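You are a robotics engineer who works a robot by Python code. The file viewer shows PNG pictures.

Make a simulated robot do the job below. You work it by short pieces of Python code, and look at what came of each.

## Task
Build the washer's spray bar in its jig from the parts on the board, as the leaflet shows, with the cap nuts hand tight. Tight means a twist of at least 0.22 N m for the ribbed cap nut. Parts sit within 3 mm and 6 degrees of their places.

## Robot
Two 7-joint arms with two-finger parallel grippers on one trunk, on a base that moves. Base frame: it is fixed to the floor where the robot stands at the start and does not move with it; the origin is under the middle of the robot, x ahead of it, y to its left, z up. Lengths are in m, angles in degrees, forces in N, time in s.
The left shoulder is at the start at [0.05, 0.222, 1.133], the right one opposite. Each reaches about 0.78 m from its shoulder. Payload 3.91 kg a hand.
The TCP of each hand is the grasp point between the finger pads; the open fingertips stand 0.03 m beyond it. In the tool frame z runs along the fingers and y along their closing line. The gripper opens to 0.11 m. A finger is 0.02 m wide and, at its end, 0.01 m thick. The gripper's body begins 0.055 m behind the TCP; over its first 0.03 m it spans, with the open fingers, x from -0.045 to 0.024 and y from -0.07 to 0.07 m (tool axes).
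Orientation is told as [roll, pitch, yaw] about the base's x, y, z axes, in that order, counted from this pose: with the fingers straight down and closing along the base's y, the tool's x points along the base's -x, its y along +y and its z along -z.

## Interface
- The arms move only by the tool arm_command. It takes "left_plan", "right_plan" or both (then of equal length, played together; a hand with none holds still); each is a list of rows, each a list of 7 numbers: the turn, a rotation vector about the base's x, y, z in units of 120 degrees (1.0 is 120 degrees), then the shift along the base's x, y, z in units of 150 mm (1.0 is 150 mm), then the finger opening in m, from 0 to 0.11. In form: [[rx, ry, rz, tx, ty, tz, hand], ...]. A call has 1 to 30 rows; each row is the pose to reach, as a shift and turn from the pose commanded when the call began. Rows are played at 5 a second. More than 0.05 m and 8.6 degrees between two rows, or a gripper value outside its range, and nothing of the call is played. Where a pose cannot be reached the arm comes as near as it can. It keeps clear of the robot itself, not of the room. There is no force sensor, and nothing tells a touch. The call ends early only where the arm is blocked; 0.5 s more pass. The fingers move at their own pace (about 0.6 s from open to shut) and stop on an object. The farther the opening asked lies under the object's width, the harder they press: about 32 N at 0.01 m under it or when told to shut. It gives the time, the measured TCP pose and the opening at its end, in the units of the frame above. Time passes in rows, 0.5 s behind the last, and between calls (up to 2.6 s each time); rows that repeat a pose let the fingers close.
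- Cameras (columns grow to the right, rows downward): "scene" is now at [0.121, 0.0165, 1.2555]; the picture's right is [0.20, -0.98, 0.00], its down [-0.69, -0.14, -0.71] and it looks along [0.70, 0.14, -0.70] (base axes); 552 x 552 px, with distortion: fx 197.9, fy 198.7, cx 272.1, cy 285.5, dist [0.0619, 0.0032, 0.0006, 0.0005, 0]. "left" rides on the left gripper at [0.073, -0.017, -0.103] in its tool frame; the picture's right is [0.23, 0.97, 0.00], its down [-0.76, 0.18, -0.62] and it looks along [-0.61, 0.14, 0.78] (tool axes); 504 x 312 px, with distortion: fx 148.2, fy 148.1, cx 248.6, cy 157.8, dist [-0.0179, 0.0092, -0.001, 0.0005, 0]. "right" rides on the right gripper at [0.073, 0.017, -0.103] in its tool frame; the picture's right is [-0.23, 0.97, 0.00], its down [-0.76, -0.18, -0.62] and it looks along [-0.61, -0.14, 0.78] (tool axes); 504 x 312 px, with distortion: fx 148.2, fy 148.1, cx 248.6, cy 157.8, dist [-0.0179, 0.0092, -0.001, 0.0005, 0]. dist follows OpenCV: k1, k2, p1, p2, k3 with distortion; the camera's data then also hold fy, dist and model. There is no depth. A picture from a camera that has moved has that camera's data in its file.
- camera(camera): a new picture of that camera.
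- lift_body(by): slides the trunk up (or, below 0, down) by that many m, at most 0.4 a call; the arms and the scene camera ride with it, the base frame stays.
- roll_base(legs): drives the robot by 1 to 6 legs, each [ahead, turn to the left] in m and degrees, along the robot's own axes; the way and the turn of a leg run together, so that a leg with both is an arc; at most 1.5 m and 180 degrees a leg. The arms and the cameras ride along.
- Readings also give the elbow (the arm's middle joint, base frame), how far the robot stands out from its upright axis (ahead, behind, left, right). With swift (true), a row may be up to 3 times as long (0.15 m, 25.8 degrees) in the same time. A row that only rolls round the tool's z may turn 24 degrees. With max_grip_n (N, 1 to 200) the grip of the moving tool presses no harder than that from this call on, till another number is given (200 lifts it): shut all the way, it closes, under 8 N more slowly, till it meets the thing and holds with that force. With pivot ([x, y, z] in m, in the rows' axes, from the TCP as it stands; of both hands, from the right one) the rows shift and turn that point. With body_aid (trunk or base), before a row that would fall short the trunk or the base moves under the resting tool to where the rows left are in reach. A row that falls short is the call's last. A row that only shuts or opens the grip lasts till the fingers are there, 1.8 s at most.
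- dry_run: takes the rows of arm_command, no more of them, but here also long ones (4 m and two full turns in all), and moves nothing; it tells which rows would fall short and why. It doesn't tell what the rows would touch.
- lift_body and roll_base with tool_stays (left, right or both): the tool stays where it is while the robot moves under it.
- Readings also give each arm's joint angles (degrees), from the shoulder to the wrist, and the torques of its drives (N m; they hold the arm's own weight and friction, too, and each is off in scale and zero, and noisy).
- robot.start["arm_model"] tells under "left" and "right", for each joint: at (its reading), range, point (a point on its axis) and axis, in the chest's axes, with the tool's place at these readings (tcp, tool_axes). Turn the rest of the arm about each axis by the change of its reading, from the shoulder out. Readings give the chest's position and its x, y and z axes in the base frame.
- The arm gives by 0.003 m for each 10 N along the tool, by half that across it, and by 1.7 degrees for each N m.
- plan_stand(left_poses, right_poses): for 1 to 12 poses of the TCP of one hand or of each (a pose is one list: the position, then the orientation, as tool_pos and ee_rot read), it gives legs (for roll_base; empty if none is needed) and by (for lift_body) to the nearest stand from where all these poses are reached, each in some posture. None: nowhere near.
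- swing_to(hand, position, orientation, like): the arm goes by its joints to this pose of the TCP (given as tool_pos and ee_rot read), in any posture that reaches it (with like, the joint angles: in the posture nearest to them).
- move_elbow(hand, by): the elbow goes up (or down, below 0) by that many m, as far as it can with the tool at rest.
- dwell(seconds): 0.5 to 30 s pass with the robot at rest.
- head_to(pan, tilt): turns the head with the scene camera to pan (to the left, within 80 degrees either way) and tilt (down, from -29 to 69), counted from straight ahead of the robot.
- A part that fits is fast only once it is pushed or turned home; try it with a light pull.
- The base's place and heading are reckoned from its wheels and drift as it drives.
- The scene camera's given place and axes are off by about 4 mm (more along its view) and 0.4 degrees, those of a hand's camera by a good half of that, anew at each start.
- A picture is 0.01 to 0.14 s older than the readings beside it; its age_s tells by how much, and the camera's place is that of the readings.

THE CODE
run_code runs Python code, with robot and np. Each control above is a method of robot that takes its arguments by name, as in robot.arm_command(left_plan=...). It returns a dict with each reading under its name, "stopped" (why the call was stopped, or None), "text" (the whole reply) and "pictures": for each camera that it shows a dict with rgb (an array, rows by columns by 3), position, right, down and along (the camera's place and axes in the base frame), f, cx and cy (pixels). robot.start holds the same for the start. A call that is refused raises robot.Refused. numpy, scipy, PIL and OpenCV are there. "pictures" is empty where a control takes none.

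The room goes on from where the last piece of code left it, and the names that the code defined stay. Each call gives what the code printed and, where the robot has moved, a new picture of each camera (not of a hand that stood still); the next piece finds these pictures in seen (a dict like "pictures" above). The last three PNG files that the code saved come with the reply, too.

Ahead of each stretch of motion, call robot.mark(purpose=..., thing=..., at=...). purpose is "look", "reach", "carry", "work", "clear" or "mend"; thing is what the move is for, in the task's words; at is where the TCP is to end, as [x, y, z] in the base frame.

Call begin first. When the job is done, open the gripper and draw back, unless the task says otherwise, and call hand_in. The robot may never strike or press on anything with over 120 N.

Request:
begin()

```text
The code runs in /workdir/runs/start0.
t: 0.0
left_tool_pos: [0.4877, 0.2268, 1.1638]
left_ee_rot: [0.1, -0.2, 0.0]
left_grip_width: 0.1098
left_joint angles: [117.4, 37.2, -90.8, 74.5, -72.6, 110.6, -139.6]
left_joint torques: [16.75, -1.3, 2.56, -1.5, -0.05, -0.02, -0.05]
left_elbow: [0.27, 0.3877, 1.2452]
right_tool_pos: [0.3245, -0.1068, 1.1273]
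right_ee_rot: [0.1, 0.0, 0.1]
right_grip_width: 0.1098
right_joint angles: [100.2, 31.7, -62.5, 114.4, -66.6, 115.2, -89.8]
right_joint torques: [10.63, 0.8, 4.21, -1.7, 0.09, 0.0, 0.1]
right_elbow: [0.308, -0.3622, 1.1888]
trunk travel left (down, up): [-0.375, 0.107]
robot x, y, heading: [-0.0003, -0.0005, -0.0]
stands out: [0.535, 0.293, 0.448, 0.432]
chest position: [-0.0003, -0.0002, 1.1326]
chest axes: [[1.0, 0.0, 0.0], [0.0, 1.0, 0.0], [0.0, 0.0, 1.0]]
head pan, tilt: [11.5, 44.4]
at 0 s; pictures: scene, right, left
```

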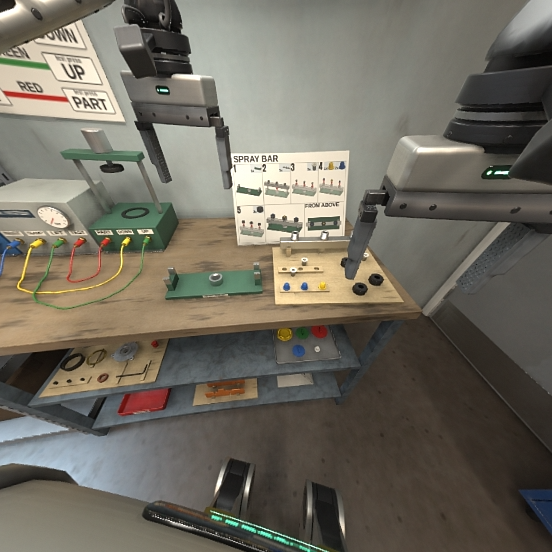

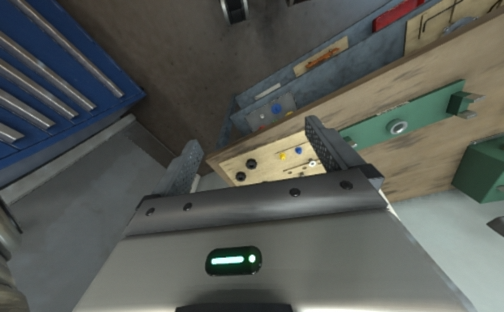

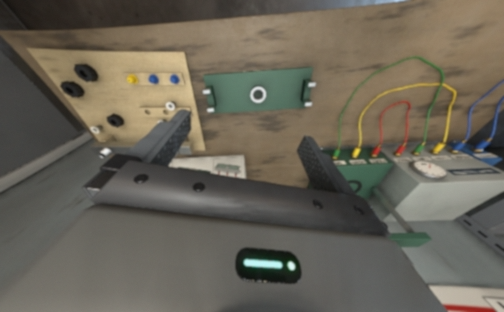

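```python
from PIL import Image
import cv2, json
S=robot.start
print(S.keys())
for k,v in S['pictures'].items():
    print(k,{a:(b if a!='rgb' else b.shape) for a,b in v.items()})
print(json.dumps(S['arm_model'],default=lambda o:o.tolist() if hasattr(o,'tolist') else str(o)))
def crop(img,x0,y0,x1,y1,s,name):
    im=Image.fromarray(img[y0:y1,x0:x1]).resize(((x1-x0)*s,(y1-y0)*s),Image.BICUBIC); im.save(name)
sc=S['pictures']['scene']['rgb']
crop(sc,225,145,360,255,8,'a.png')
crop(sc,150,220,420,320,5,'b.png')
```

```text
dict_keys(['stopped', 'text', 't', 'left_tool_pos', 'left_ee_rot', 'left_grip_width', 'left_joint angles', 'left_joint torques', 'left_elbow', 'right_tool_pos', 'right_ee_rot', 'right_grip_width', 'right_joint angles', 'right_joint torques', 'right_elbow', 'trunk travel left (down, up)', 'robot x, y, heading', 'stands out', 'chest position', 'chest axes', 'head pan, tilt', 'pictures', 'arm_model'])
scene {'position': array([0.121 , 0.0165, 1.2555]), 'right': array([ 0.1994, -0.9799,  0.    ]), 'down': array([-0.6859, -0.1396, -0.7141]), 'along': array([ 0.6998,  0.1424, -0.7   ]), 'f': 197.9, 'cx': 272.1, 'cy': 285.5, 'fy': 198.7, 'dist': array([0.0619, 0.0032, 0.0006, 0.0005, 0.    ]), 'model': 'radial', 'age_s': 0.051, 'rgb': (552, 552, 3)}
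right {'position': array([ 0.25  , -0.0894,  1.2305]), 'right': array([0.2259, 0.9741, 0.0019]), 'down': array([ 0.7621, -0.1778,  0.6226]), 'along': array([ 0.6068, -0.1392, -0.7826]), 'f': 148.2, 'cx': 248.6, 'cy': 157.8, 'fy': 148.1, 'dist': array([-0.0179,  0.0092, -0.001 ,  0.0005,  0.    ]), 'model': 'radial', 'age_s': 0.048, 'rgb': (312, 504, 3)}
left {'position': array([0.4152, 0.2122, 1.2673]), 'right': array([-0.2276,  0.9738,  0.001 ]), 'down': array([0.7604, 0.177 , 0.6249]), 'along': array([ 0.6084,  0.143 , -0.7807]), 'f': 148.2, 'cx': 248.6, 'cy': 157.8, 'fy': 148.1, 'dist': array([-0.0179,  0.0092, -0.001 ,  0.0005,  0.    ]), 'model': 'radial', 'age_s': 0.04, 'rgb': (312, 504, 3)}
{"left": {"at": [117.39, 37.17, -90.84, 74.54, -72.57, 110.64, -139.6], "range": [[-66.0, 170.0], [-23.0, 147.0], [-147.0, 147.0], [2.0, 144.0], [-164.0, 164.0], [-115.0, 115.0], [-172.0, 172.0]], "point": [[0.05, 0.1578, 0.0], [0.05, 0.2222, 0.0], [0.1132, 0.2762, 0.0327], [0.2714, 0.3861, 0.1144], [0.3478, 0.3461, 0.1526], [0.4872, 0.2272, 0.2217], [0.4874, 0.2273, 0.1667]], "axis": [[0.0, -1.0, 0.0], [-0.46, 0.0, 0.8879], [-0.7075, -0.6042, -0.3666], [0.4521, 0.0116, -0.8919], [-0.7121, 0.6069, -0.353], [0.6479, 0.7617, 0.0026], [-0.002, -0.0016, 1.0]], "slides": [false, false, false, false, false, false, false], "tcp": [0.4876, 0.2275, 0.0317], "tool_axes": [[-1.0, -0.0002, -0.002], [-0.0002, 1.0, 0.0016], [0.002, 0.0016, -1.0]]}, "right": {"at": [100.21, 31.68, -62.51, 114.37, -66.63, 115.16, -89.82], "range": [[-66.0, 170.0], [-23.0, 147.0], [-147.0, 147.0], [2.0, 144.0], [-164.0, 164.0], [-115.0, 115.0], [-172.0, 172.0]], "point": [[0.05, -0.1578, 0.0], [0.05, -0.2222, 0.0], [0.1248, -0.2691, 0.0135], [0.3068, -0.3635, 0.0556], [0.3249, -0.2835, 0.1022], [0.3244, -0.1063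, 0.1857], [0.3244, -0.1062, 0.1307]], "axis": [[0.0, -1.0, 0.0], [0.1773, 0.0, -0.9842], [0.8375, -0.5252, 0.1509], [-0.3959, -0.3928, 0.83], [-0.0024, 0.9043, 0.4268], [-1.0, -0.0026, -0.0002], [0.0002, 0.0017, -1.0]], "slides": [false, false, false, false, false, false, false], "tcp": [0.3245, -0.106, -0.0043], "tool_axes": [[-1.0, 0.0005, -0.0002], [0.0005, 1.0, 0.0017], [0.0002, 0.0017, -1.0]]}}
at 0 s; pictures: a.png, b.png
```

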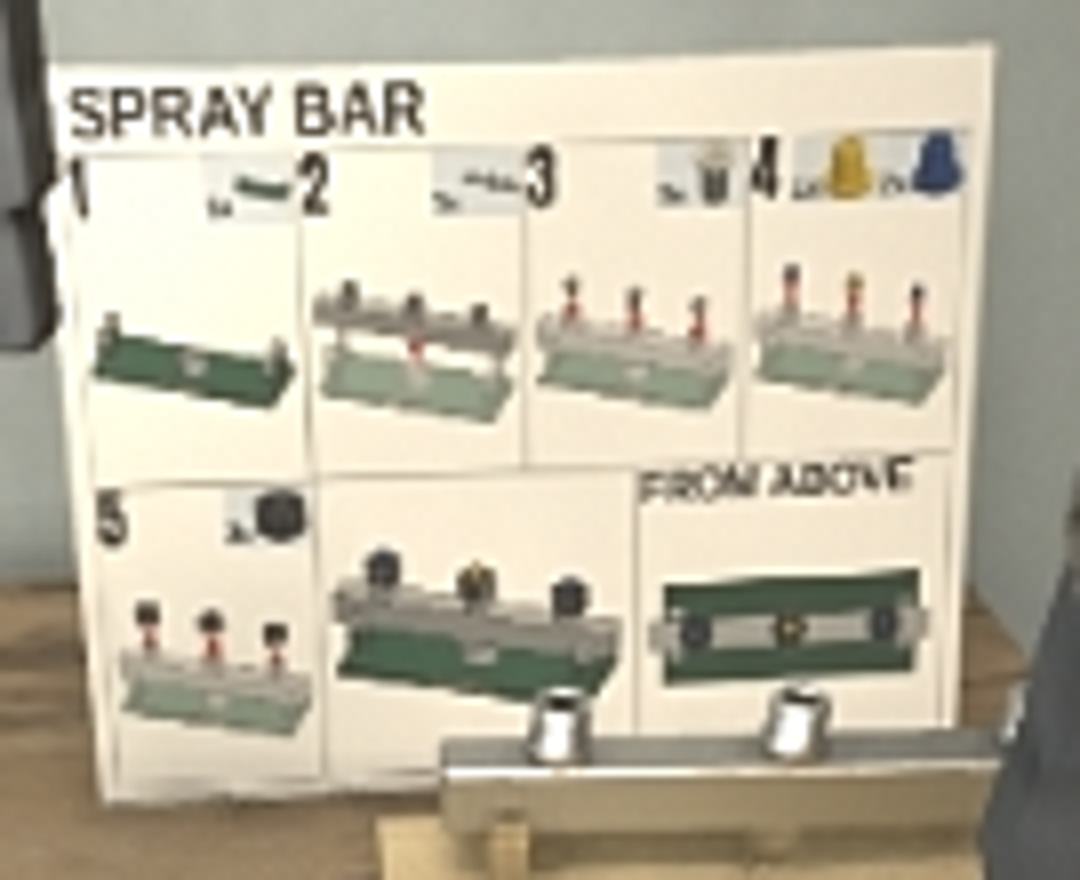

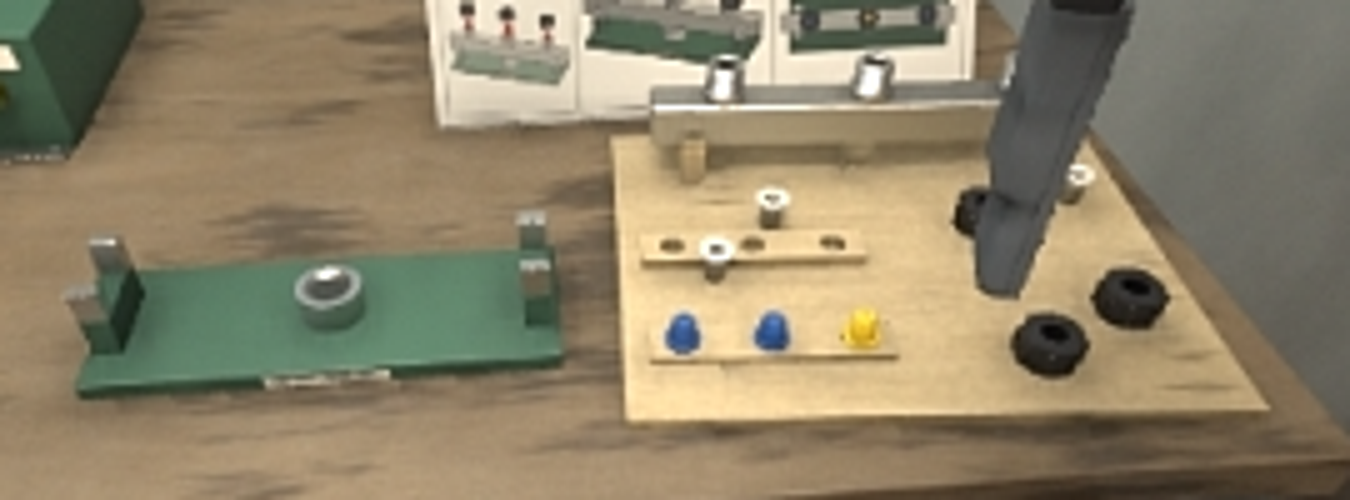

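```python
from scipy.spatial.transform import Rotation as Rot
from scipy.optimize import least_squares
np.set_printoptions(precision=4,suppress=True,linewidth=150)
def Kof(c): return np.array([[c['f'],0,c['cx']],[0,c['fy'],c['cy']],[0,0,1.]])
def Rof(c):
    R=np.array([c['right'],c['down'],c['along']]); u,s,vt=np.linalg.svd(R); return u@vt
def ray(c,uv):
    p=cv2.undistortPointsIter(np.array([[uv]],float),Kof(c),np.array(c['dist'],float),None,None,(cv2.TERM_CRITERIA_COUNT|cv2.TERM_CRITERIA_EPS,100,1e-10))[0,0]
    d=Rof(c).T@np.array([p[0],p[1],1.]); return d/np.linalg.norm(d)
def proj(c,P):
    P=np.atleast_2d(np.array(P,float)); X=(P-c['position'])@Rof(c).T
    x=X[:,0]/X[:,2]; y=X[:,1]/X[:,2]; k1,k2,p1,p2,k3=c['dist']; r2=x*x+y*y
    f=1+k1*r2+k2*r2**2+k3*r2**3
    xd=x*f+2*p1*x*y+p2*(r2+2*x*x); yd=y*f+p1*(r2+2*y*y)+2*p2*x*y
    return np.stack([c['f']*xd+c['cx'],c['fy']*yd+c['cy']],1)
def onz(c,uv,z):
    d=ray(c,uv); return c['position']+d*(z-c['position'][2])/d[2]
def tri(obs):
    A=np.zeros((3,3));b=np.zeros(3)
    for c,uv in obs:
        d=ray(c,uv); M=np.eye(3)-np.outer(d,d); A+=M; b+=M@c['position']
    P=np.linalg.solve(A,b)
    return P,[ (proj(c,P)[0]-np.array(uv)).round(1) for c,uv in obs]
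from PIL import ImageDraw
def zoom(c,x0,y0,x1,y1,s,name,pts=None,grid=10,gamma=1.0):
    img=c['rgb'] if isinstance(c,dict) else c
    a=img[y0:y1,x0:x1]
    if gamma!=1: a=(255*(a/255.)**gamma).astype(np.uint8)
    im=Image.fromarray(a).resize((a.shape[1]*s,a.shape[0]*s),Image.BICUBIC)
    d=ImageDraw.Draw(im)
    if grid:
        for x in range((x0+grid-1)//grid*grid,x1,grid):
            X=(x-x0+.5)*s; d.line([X,0,X,8],fill=(255,0,0)); d.text((X+2,8),str(x),fill=(255,0,0))
        for y in range((y0+grid-1)//grid*grid,y1,grid):
            Y=(y-y0+.5)*s; d.line([0,Y,8,Y],fill=(255,0,0)); d.text((10,Y-5),str(y),fill=(255,0,0))
    if pts is not None:
        for u,v in pts:
            X=(u-x0+.5)*s;Y=(v-y0+.5)*s; d.ellipse([X-1.5,Y-1.5,X+1.5,Y+1.5],fill=(255,0,255))
    im.save(name)
P0=S['pictures']
zoom(P0['left'],20,30,330,190,5,'a.png')
zoom(P0['right'],200,60,500,200,5,'b.png')
zoom(P0['scene'],260,220,410,315,9,'c.png')
```

```text
at 0 s; pictures: a.png, b.png, c.png
```

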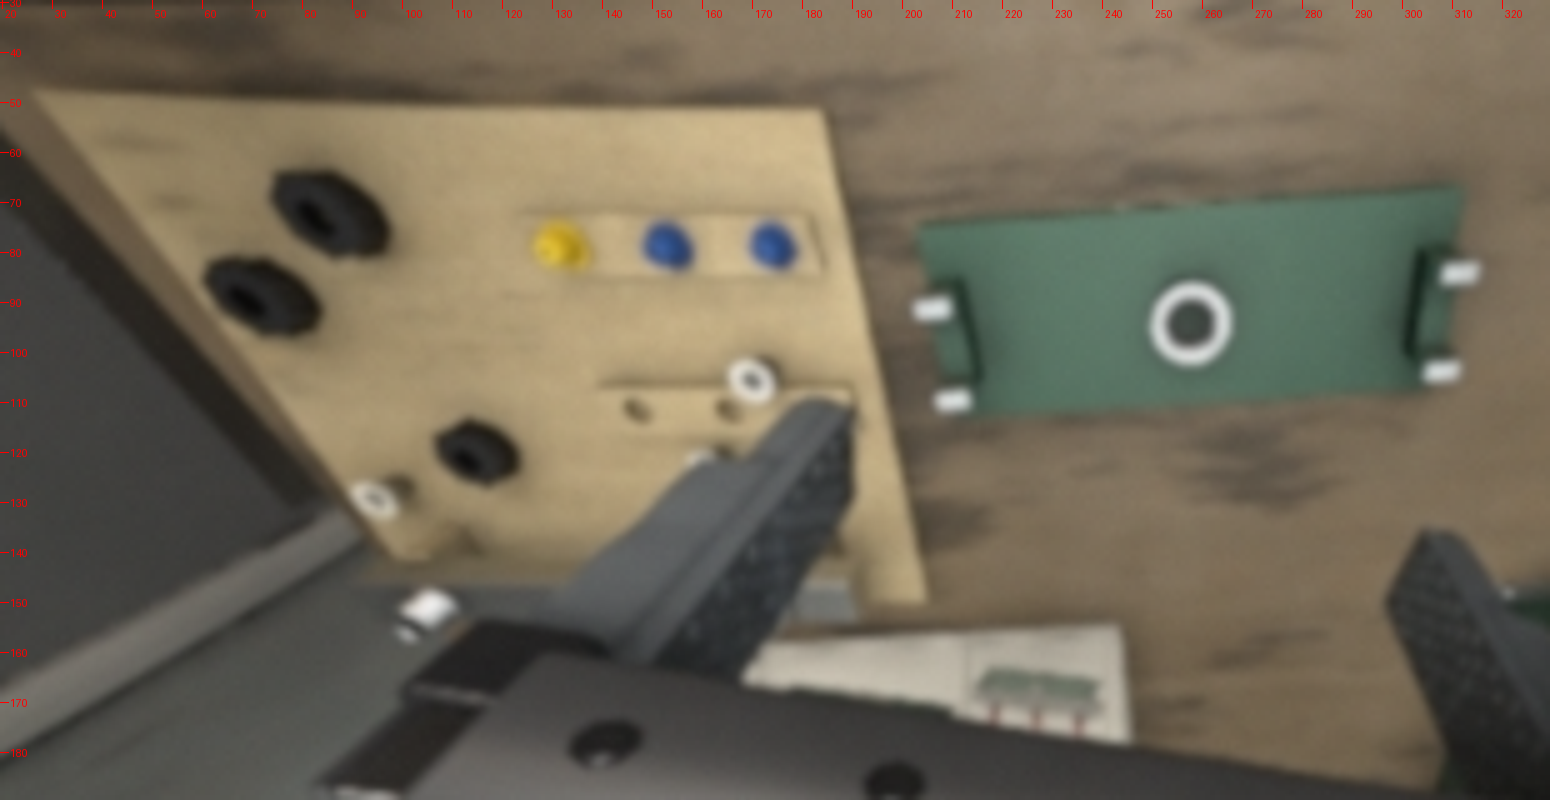

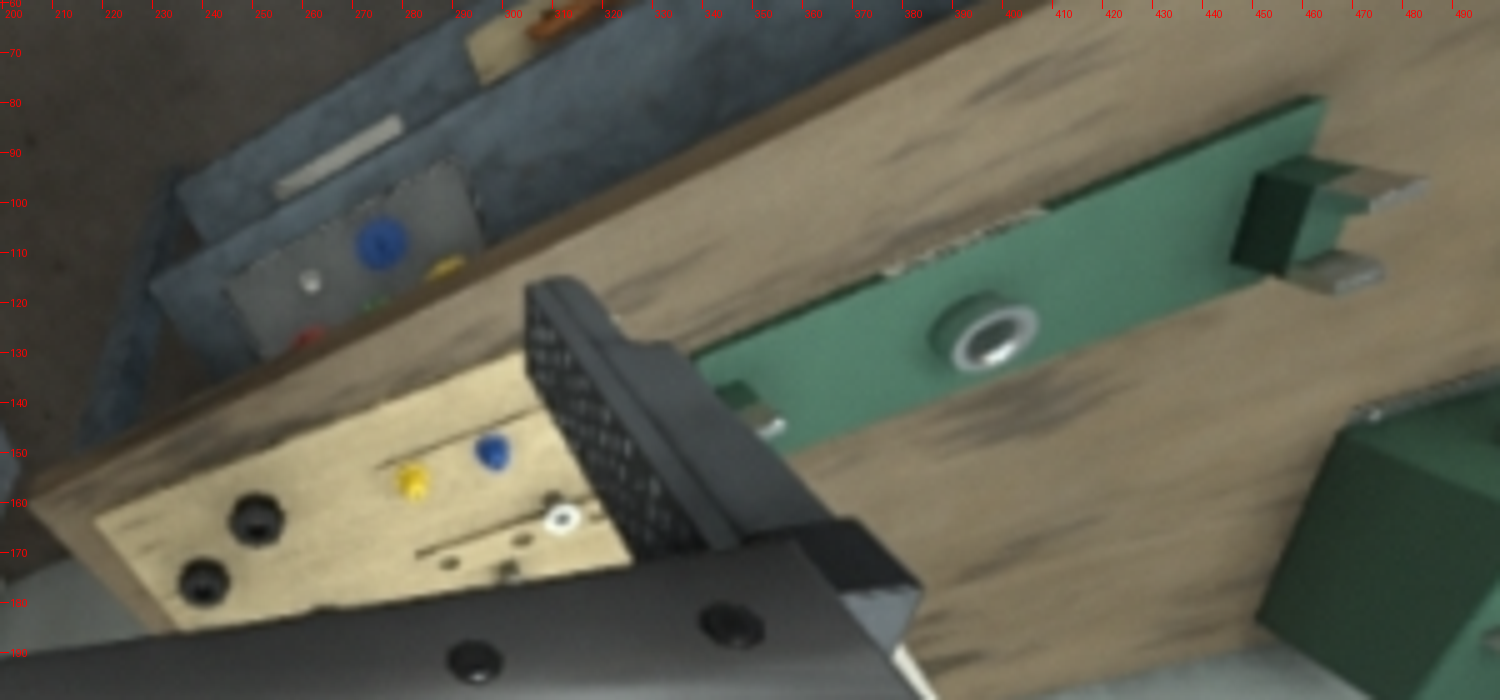

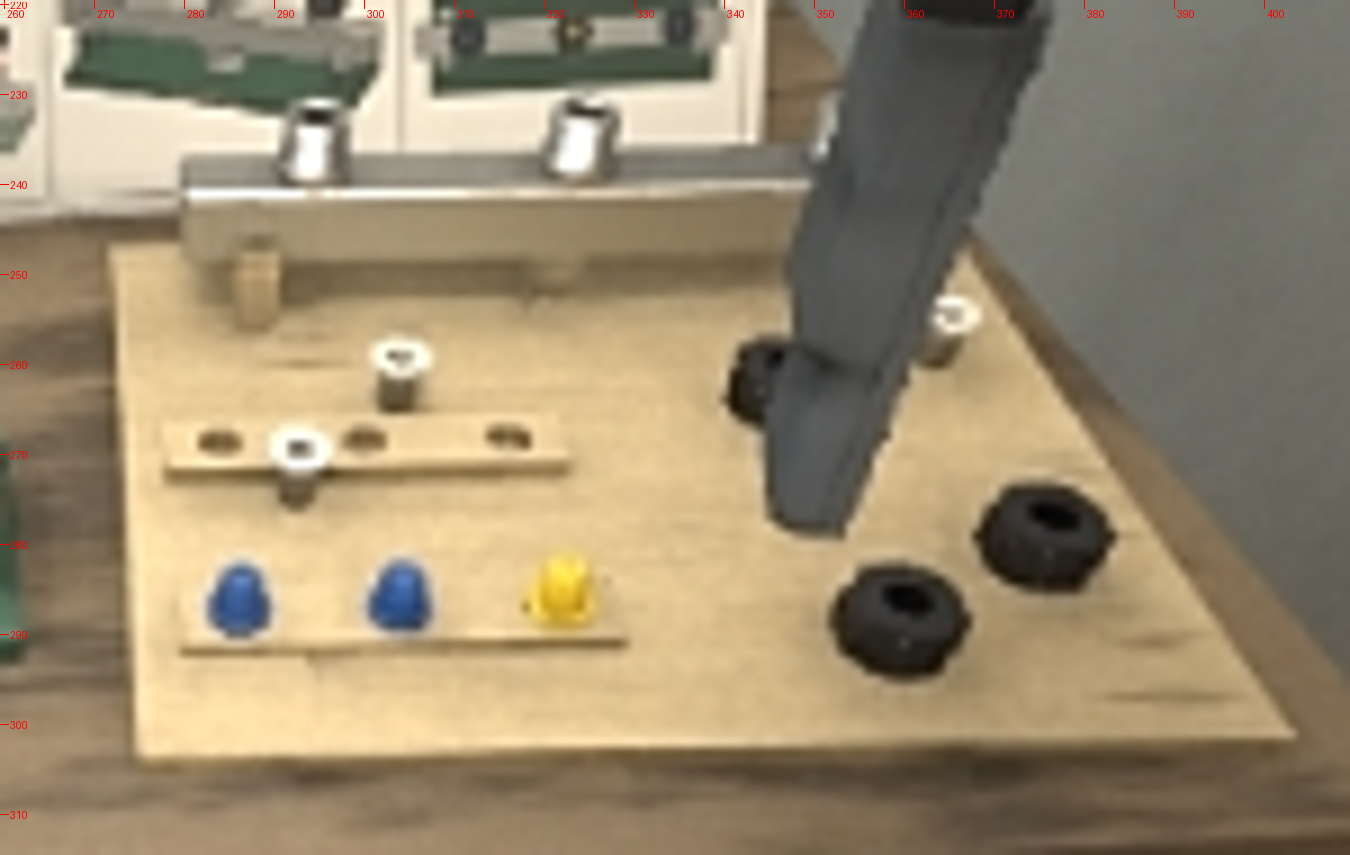

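```python
sc,lf,rt=P0['scene'],P0['left'],P0['right']
zoom(sc,155,250,275,310,11,'a.png')
def T(name,*obs):
    P,r=tri(obs); print(name,P,r); return P
T('board FL',(sc,(274.7,303.7)),(lf,(184.2,51.2)))
T('board FR',(sc,(403.5,301.5)),(lf,(26,47.5)),(rt,(218.5,163.2)))
T('board BL',(sc,(271.5,246.6)),(lf,(205,150)))
T('nutA',(sc,(360.3,286)),(lf,(82.8,72.2)),(rt,(251,164.5)))
T('nutB',(sc,(376.6,276.5)),(lf,(68.8,89.3)),(rt,(240.3,177.5)))
T('yellow',(sc,(322,285)),(lf,(131.5,78.8)),(rt,(282,156)))
T('blue2',(sc,(304,285.6)),(lf,(153,78.6)),(rt,(298,150)))
T('blue1',(sc,(286,286)),(lf,(174,78.6)))
T('str1',(sc,(292.8,269.3)),(lf,(170,105.6)),(rt,(312,163.2)))
T('str3',(sc,(365.4,254.4)),(lf,(94.4,129.2)))
T('jigc',(sc,(215.3,276.5)),(lf,(257.8,94.2)),(rt,(398.5,127)))
```

```text
board FL [0.4663 0.0757 0.8465] [array([ 1.4, -0.8]), array([ 1.7, -0.8])]
board FR [ 0.544  -0.2601  0.8498] [array([ 2.4, -1.5]), array([ 3.6, -0.4]), array([ 0.3, -0.3])]
board BL [0.7371 0.1386 0.847 ] [array([ 1.5, -1.2]), array([ 1.7, -1.1])]
nutA [ 0.5606 -0.1503  0.8676] [array([ 2.5, -0.9]), array([ 2.5, -0.6]), array([ 0.7, -0.1])]
nutB [ 0.6103 -0.1996  0.8686] [array([ 2.5, -1.1]), array([ 2.7, -0.8]), array([ 0.7, -0. ])]
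yellow [ 0.5523 -0.0483  0.8602] [array([ 2.3, -1.1]), array([ 2. , -0.3]), array([ 0.7, -0.6])]
blue2 [0.5409 0.0021 0.8584] [array([ 2.2, -1. ]), array([ 1.7, -0.1]), array([ 0.7, -0.7])]
blue1 [0.5268 0.0543 0.8602] [array([ 1.4, -1. ]), array([ 1.8, -0.9])]
str1 [0.5963 0.042  0.8684] [array([ 2.1, -1.2]), array([ 1.7, -0.4]), array([ 0.6, -0.7])]
str3 [ 0.7146 -0.1785  0.8727] [array([ 1.6, -1.7]), array([ 2.5, -1.3])]
jigc [0.516  0.263  0.8686] [array([ 1.2, -0.9]), array([ 1. , -0.1]), array([-0. , -1.1])]
at 0 s; pictures: a.png
```

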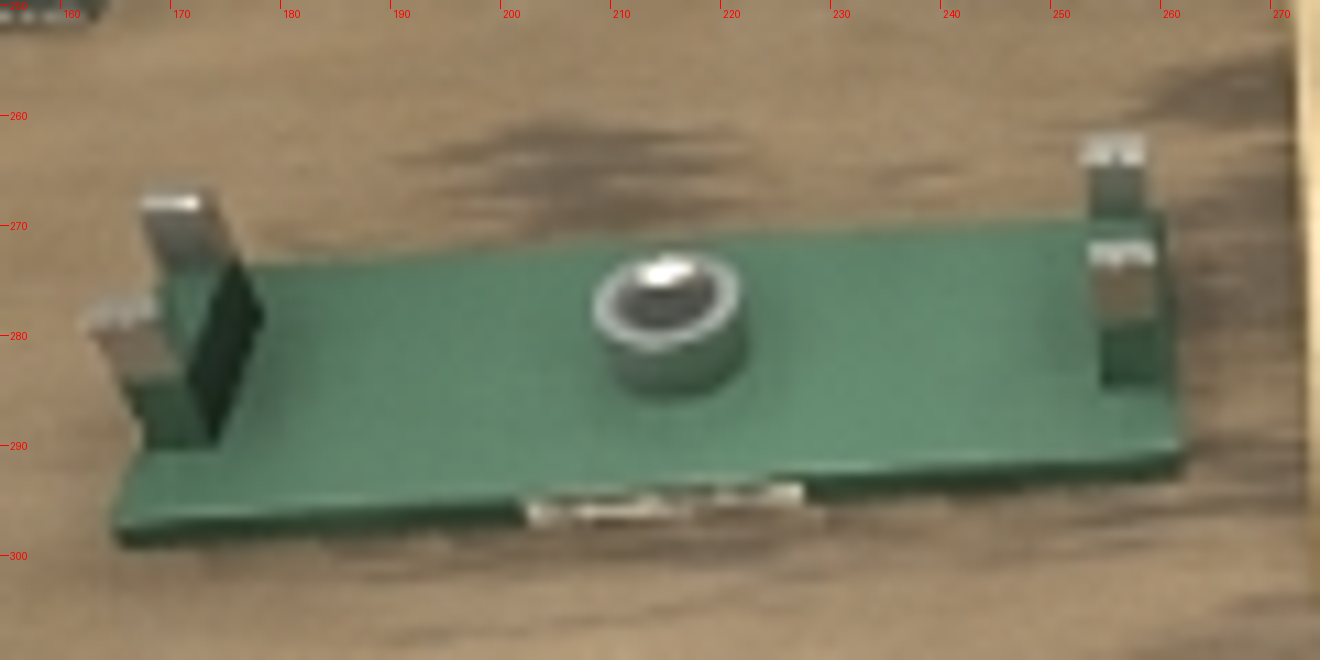

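```python
zoom(sc,180,420,380,552,6,'a.png',gamma=0.6)
zoom(sc,0,290,440,450,3,'b.png',grid=20,gamma=0.8)
for uv in [(420,311),(200,329),(10,346)]: print('edge',onz(sc,uv,0.842))
for uv in [(235,244),(346,240)]: print('leaflet foot',onz(sc,uv,0.842))
for z in (0.05,0.1,0.15): print('wheel',onz(sc,(240,460),z),onz(sc,(322,484),z))
print('leg',onz(sc,(338,404),0.0),onz(sc,(102,434),0))
AM=S['arm_model']
def fk(hand,q,full=False):
    m=AM[hand]; T=np.eye(4); pts=[];ax=[]
    for i in range(7):
        a=np.array(m['axis'][i]);a=a/np.linalg.norm(a);p=np.array(m['point'][i])
        pts.append(T[:3,:3]@p+T[:3,3]); ax.append(T[:3,:3]@a)
        R=Rot.from_rotvec(a*np.radians(q[i]-m['at'][i])).as_matrix()
        Ti=np.eye(4);Ti[:3,:3]=R;Ti[:3,3]=p-R@p; T=T@Ti
    tcp=T[:3,:3]@np.array(m['tcp'])+T[:3,3]; Rt=T[:3,:3]@np.array(m['tool_axes']).T
    return (tcp,Rt,np.array(pts),np.array(ax)) if full else (tcp,Rt)
R0=np.diag([-1.,1,-1])
def Rtool(rpy): return Rot.from_euler('xyz',rpy,degrees=True).as_matrix()@R0
def rpyof(R): return Rot.from_matrix(R@R0.T).as_euler('xyz',degrees=True)
print(fk('right',S['right_joint angles']))
```

```text
edge [ 0.5191 -0.2889  0.842 ]
edge [0.353  0.2417 0.842 ]
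edge [0.2458 0.6082 0.842 ]
leaflet foot [0.7248 0.2822 0.842 ]
leaflet foot [ 0.8344 -0.1276  0.842 ]
wheel [0.2083 0.1813 0.05  ] [ 0.211  -0.1778  0.05  ]
wheel [0.2047 0.1745 0.1   ] [ 0.2073 -0.1697  0.1   ]
wheel [0.2011 0.1676 0.15  ] [ 0.2035 -0.1616  0.15  ]
leg [ 0.5346 -0.2714  0.    ] [0.1872 0.8876 0.    ]
(array([ 0.3243, -0.1062, -0.0043]), array([[-1.    ,  0.0005, -0.0001],
       [ 0.0005,  1.    ,  0.001 ],
       [ 0.0001,  0.001 , -1.    ]]))
at 0 s; pictures: a.png, b.png
```

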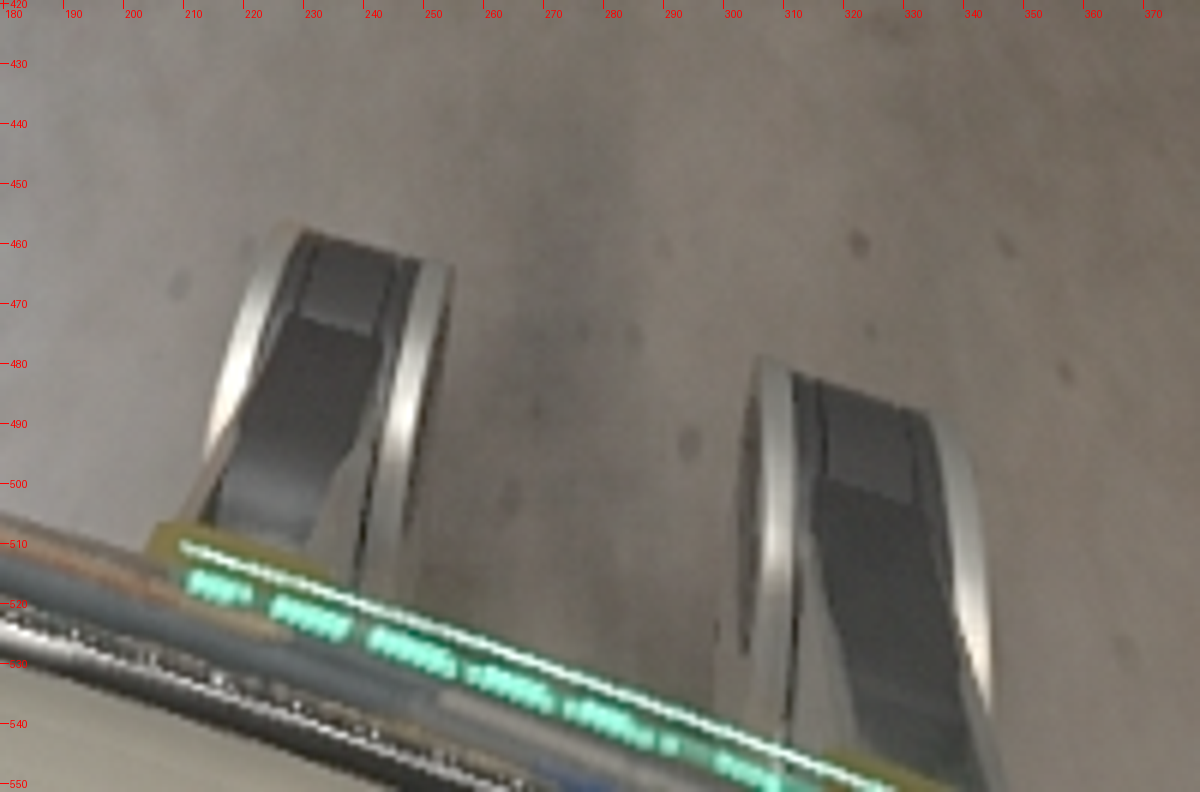

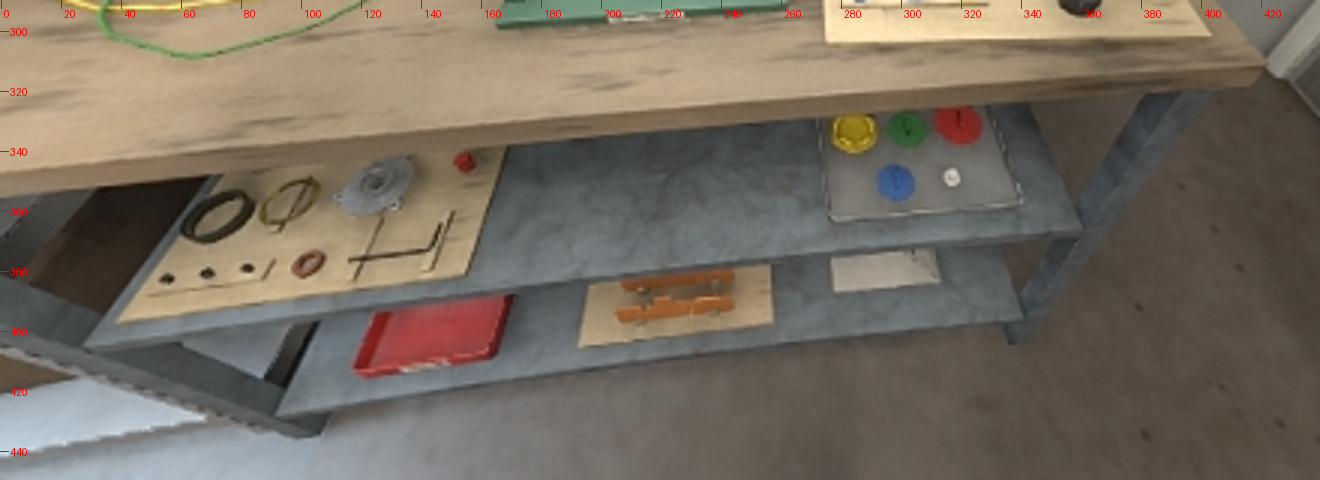

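```python
T('postFL',(sc,(165.8,278)),(lf,(311.6,84)),(rt,(479.5,98)))
T('postBL',(sc,(170.3,267.5)),(lf,(308,103.8)),(rt,(471.5,116)))
T('postFR',(sc,(256.5,272.2)),(lf,(206,91.2)),(rt,(354,145)))
T('postBR',(sc,(255.8,263)),(lf,(210.2,109.8)))
T('nip3',(sc,(354,231.2)),(lf,(101,155)))
for uv in [(294.7,232.3),(324.3,231.7)]: print(onz(sc,uv,0.912))
T('nutC',(sc,(347,258.8)),(lf,(112.3,121)))
print('press base',onz(sc,(165,250),0.842),onz(sc,(178,221),0.842))
def ik(hand,p,R,q0,w=0.002):
    m=AM[hand]; lo=np.array(m['range'])[:,0]; hi=np.array(m['range'])[:,1]
    q=np.array(q0,float); mid=(lo+hi)/2
    for it in range(60):
        t,Rt,pts,ax=fk(hand,q,True)
        e=np.r_[p-t,0.2*Rot.from_matrix(R@Rt.T).as_rotvec()]
        J=np.vstack([np.cross(ax,t-pts).T,0.2*ax.T])
        Ji=J.T@np.linalg.inv(J@J.T+1e-4*np.eye(6))
        g=-np.sign(q-mid)*np.maximum(0,30-np.minimum(q-lo,hi-q))*0.1; g[6]=0
        dq=np.degrees(Ji@e)+(np.eye(7)-Ji@J)@g*(it<50)
        dq*=min(1,15/max(1e-9,np.abs(dq).max()))
        q=np.clip(q+dq,lo,hi)
        if q[6]>=172: q[6]-=359
        if q[6]<=-172: q[6]+=359
    t,Rt=fk(hand,q)
    return q,np.linalg.norm(p-t)+0.1*np.linalg.norm(Rot.from_matrix(R@Rt.T).as_rotvec()),np.minimum(q-lo,hi-q)[:6].min()
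def Rz(a): return Rot.from_euler('z',a,degrees=True).as_matrix()
tg={'nipL':[0.488,0.355,0.95],'nipLhi':[0.488,0.355,1.0],'nipR':[0.545,0.17,0.95],'bar':[0.745,0.0,0.9],'barhi':[0.745,0.0,0.98],'s3':[0.7146,-0.1785,0.89],'nutB':[0.61,-0.2,0.88],'blue1':[0.527,0.054,0.88]}
for (u,v,h,dz) in [(0.15,0,17,0),(0.15,0.05,17,0),(0.15,0.1,17,0),(0.12,0.03,27,0),(0.12,0.06,27,0),(0.12,0.06,27,0.08),(0.15,0.1,17,0.08)]:
    b=Rz(17)@np.array([u,v,1.1326+dz]); out=[]
    for k,p in tg.items():
        q,e,mg=ik('right',Rz(-h)@(np.array(p)-b),Rz(17-h)@R0,S['right_joint angles'])
        out.append('%s %.0f/%.0f/el%.0f'%(k,e*1000,mg,q[3]))
    print((u,v,h,dz),' | '.join(out))
```

```text
postFL [0.4598 0.3751 0.8931] [array([ 0.9, -1.3]), array([0.8, 0.1]), array([-0.7, -1.7])]
postBL [0.504  0.389  0.8923] [array([ 1. , -1.4]), array([0.8, 0.2]), array([-0.7, -1.9])]
postFR [0.5288 0.1397 0.8962] [array([ 1.5, -1.2]), array([ 1.6, -0.5]), array([ 0.1, -0.7])]
postBR [0.5715 0.1529 0.8932] [array([ 1.5, -0.9]), array([ 1.8, -1. ])]
nip3 [ 0.752  -0.1302  0.9328] [array([ 2. , -2.5]), array([ 3.2, -2.1])]
[0.731  0.0625 0.912 ]
[ 0.7537 -0.0351  0.912 ]
nutC [ 0.6734 -0.1177  0.8753] [array([ 1.4, -1.4]), array([ 2.1, -1.1])]
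press base [0.6349 0.5112 0.842 ] [0.8434 0.5803 0.842 ]
(0.15, 0, 17, 0) nipL 44/0/el44 | nipLhi 49/0/el42 | nipR 0/26/el92 | bar 0/25/el66 | barhi 0/20/el66 | s3 0/26/el84 | nutB 0/31/el112 | blue1 0/27/el115
(0.15, 0.05, 17, 0) nipL 0/8/el62 | nipLhi 0/8/el61 | nipR 0/25/el99 | bar 0/25/el65 | barhi 0/20/el65 | s3 0/27/el78 | nutB 0/33/el106 | blue1 0/25/el119
(0.15, 0.1, 17, 0) nipL 0/19/el75 | nipLhi 0/19/el74 | nipR 0/25/el104 | bar 0/25/el62 | barhi 0/19/el62 | s3 18/20/el69 | nutB 0/34/el98 | blue1 0/24/el120
(0.12, 0.03, 27, 0) nipL 0/17/el62 | nipLhi 0/17/el60 | nipR 0/25/el100 | bar 0/25/el68 | barhi 0/19/el68 | s3 0/29/el81 | nutB 0/35/el109 | blue1 0/24/el120
(0.12, 0.06, 27, 0) nipL 0/24/el70 | nipLhi 0/23/el69 | nipR 0/24/el103 | bar 0/25/el67 | barhi 0/18/el67 | s3 0/29/el77 | nutB 0/39/el104 | blue1 0/23/el121
(0.12, 0.06, 27, 0.08) nipL 0/23/el68 | nipLhi 0/24/el70 | nipR 0/27/el102 | bar 0/33/el62 | barhi 0/25/el67 | s3 0/41/el71 | nutB 0/45/el99 | blue1 0/28/el116
(0.15, 0.1, 17, 0.08) nipL 0/19/el73 | nipLhi 0/19/el75 | nipR 0/27/el102 | bar 0/32/el56 | barhi 0/25/el62 | s3 15/30/el63 | nutB 0/46/el93 | blue1 0/30/el114
at 0 s; pictures: none, as the robot has not moved
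```

```python
LOG=[]
def rd(r):
    print('stopped',r['stopped'],'t',r.get('t'))
    for k in ['left_tool_pos','left_ee_rot','right_tool_pos','right_ee_rot','right_grip_width','right_joint angles','right_joint torques','robot x, y, heading','chest position','head pan, tilt']:
        if k in r: print(' ',k,r[k])
robot.mark(purpose='reach',thing='spray bar',at=[0.456,0.12,1.127])
r=robot.roll_base(legs=[[0.02,42],[0.12,-16]])
rd(r)
r=robot.head_to(pan=-18,tilt=44)
rd(r); print(r['text'])
```

```text
stopped None t 3.9
  left_tool_pos [0.4568, 0.4919, 1.1642]
  left_ee_rot [0.1, 0.0, 25.9]
  right_tool_pos [0.4536, 0.1205, 1.1284]
  right_ee_rot [0.0, -0.1, 25.9]
  right_grip_width 0.1098
  right_joint angles [100.2, 31.6, -62.5, 114.4, -66.7, 115.2, -89.8]
  right_joint torques [10.0, 0.91, 4.56, -2.23, 0.09, 0.03, 0.12]
  robot x, y, heading [0.1167, 0.0745, 25.8]
  chest position [0.1169, 0.0743, 1.132]
  head pan, tilt [11.5, 44.4]
stopped None t 5.2
  left_tool_pos [0.4569, 0.4917, 1.1642]
  left_ee_rot [0.1, 0.0, 25.9]
  right_tool_pos [0.4538, 0.1205, 1.1284]
  right_ee_rot [0.0, -0.1, 25.9]
  right_grip_width 0.1098
  right_joint angles [100.2, 31.7, -62.5, 114.4, -66.7, 115.2, -89.8]
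  right_joint torques [10.21, 0.95, 4.55, -2.06, 0.08, 0.06, 0.09]
  robot x, y, heading [0.1168, 0.0745, 25.8]
  chest position [0.1169, 0.0743, 1.132]
  head pan, tilt [-17.9, 44.0]
t: 5.2
left_tool_pos: [0.4569, 0.4917, 1.1642]
left_ee_rot: [0.1, 0.0, 25.9]
left_grip_width: 0.1098
left_joint angles: [117.4, 37.1, -90.7, 74.4, -72.6, 110.7, -139.6]
left_joint torques: [16.85, -1.29, 2.49, -1.49, -0.06, -0.01, -0.05]
left_elbow: [0.192, 0.5419, 1.2479]
right_tool_pos: [0.4538, 0.1205, 1.1284]
right_ee_rot: [0.0, -0.1, 25.9]
right_grip_width: 0.1098
right_joint angles: [100.2, 31.7, -62.5, 114.4, -66.7, 115.2, -89.8]
right_joint torques: [10.21, 0.95, 4.55, -2.06, 0.08, 0.06, 0.09]
right_elbow: [0.5529, -0.1186, 1.1854]
trunk travel left (down, up): [-0.375, 0.107]
robot x, y, heading: [0.1168, 0.0745, 25.8]
stands out: [0.536, 0.293, 0.448, 0.431]
chest position: [0.1169, 0.0743, 1.132]
chest axes: [[0.8994, 0.4372, 0.0], [-0.4372, 0.8994, 0.0], [0.0, 0.0, 1.0]]
head pan, tilt: [-17.9, 44.0]
at 5 s; pictures: scene, right, left
```

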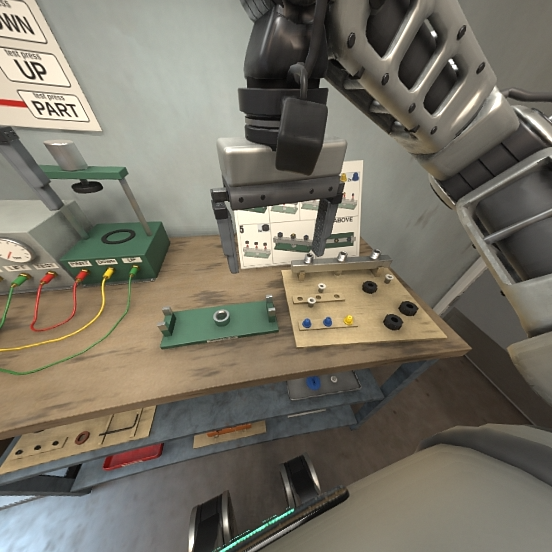

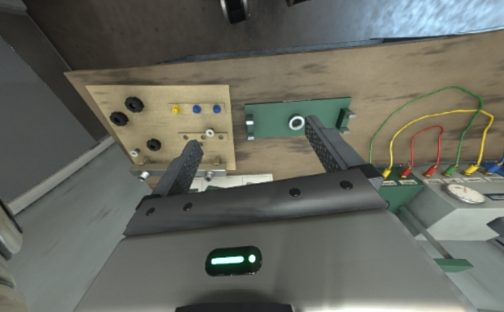

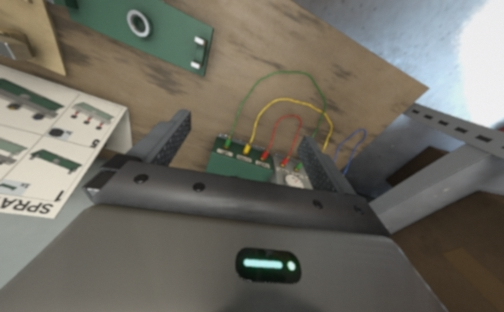

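```python
P1=dict(seen)
sc,lf,rt=P1['scene'],P1['left'],P1['right']
zoom(sc,275,240,455,355,8,'a.png')
zoom(rt,80,75,260,195,8,'b.png')
zoom(sc,150,285,290,355,10,'c.png')
```

```text
at 5 s; pictures: a.png, b.png, c.png
```

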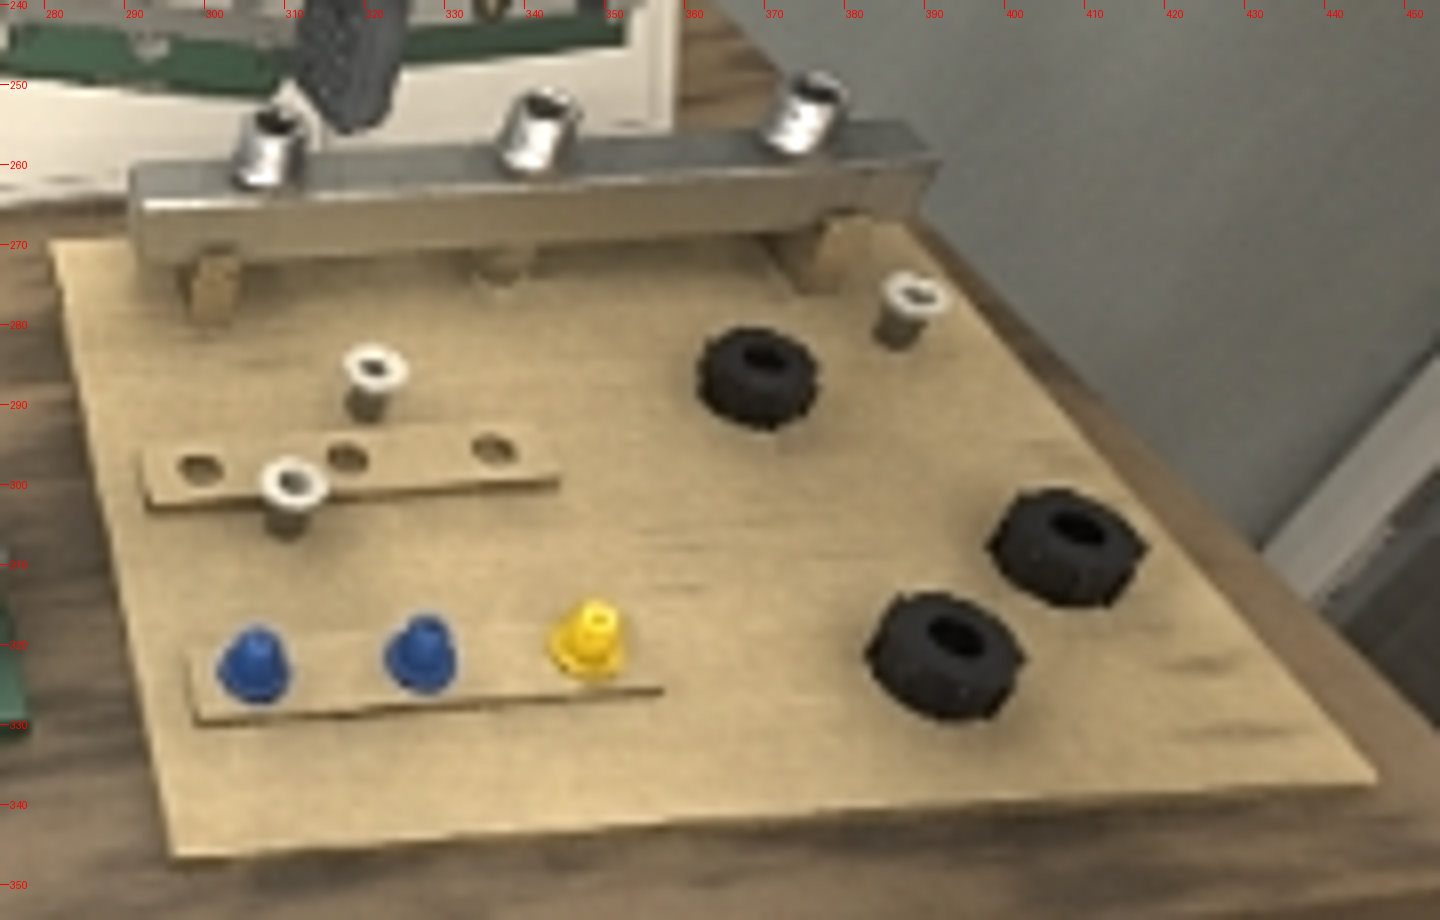

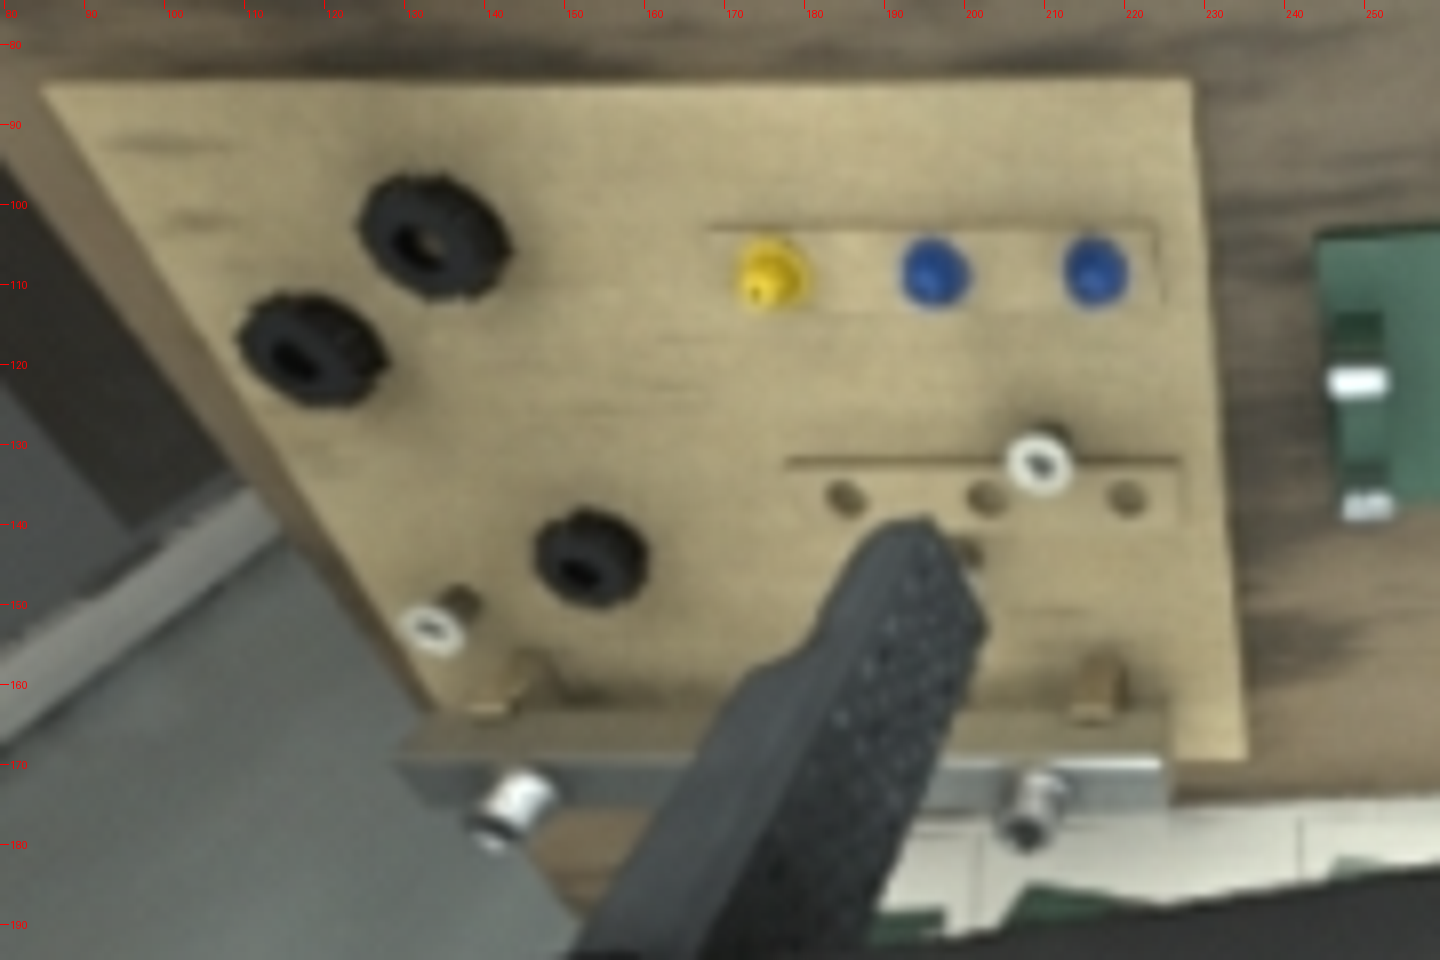

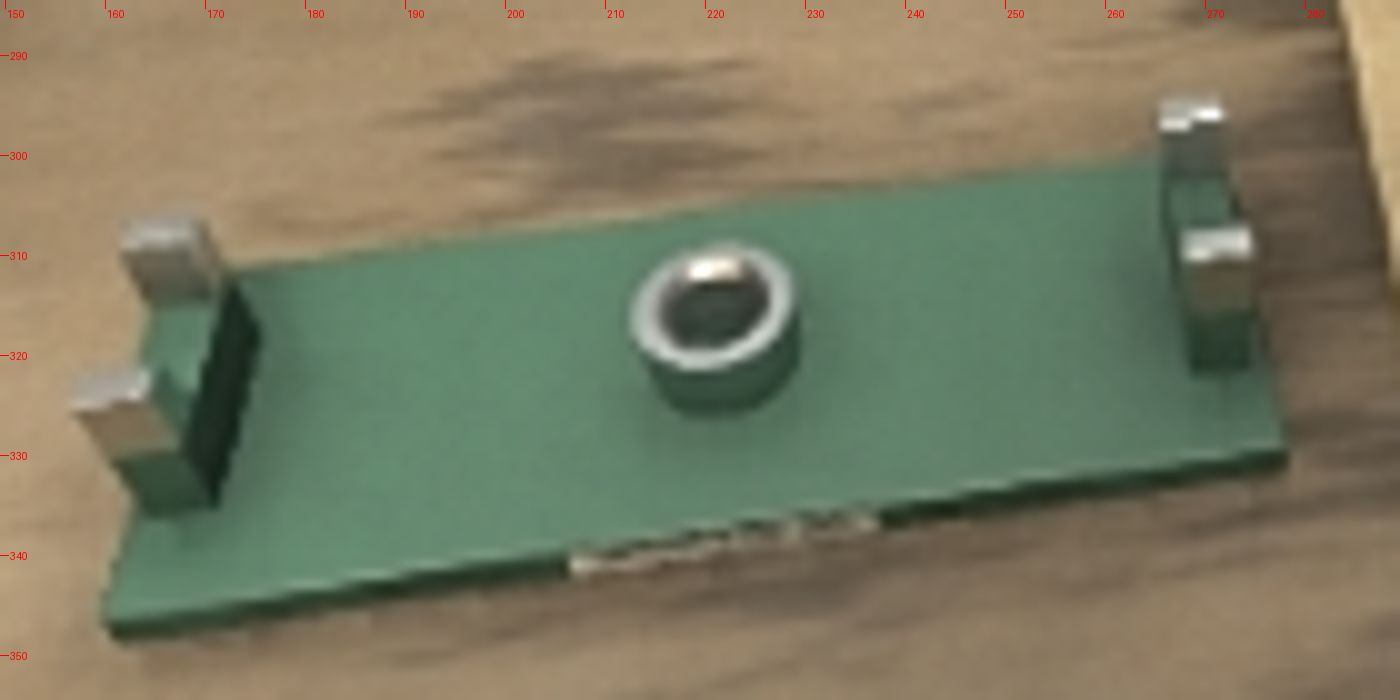

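```python
zoom(rt,235,85,365,150,10,'a.png')
zoom(lf,0,0,230,100,6,'b.png')
zoom(sc,230,160,370,275,9,'c.png')
```

```text
at 5 s; pictures: a.png, b.png, c.png
```

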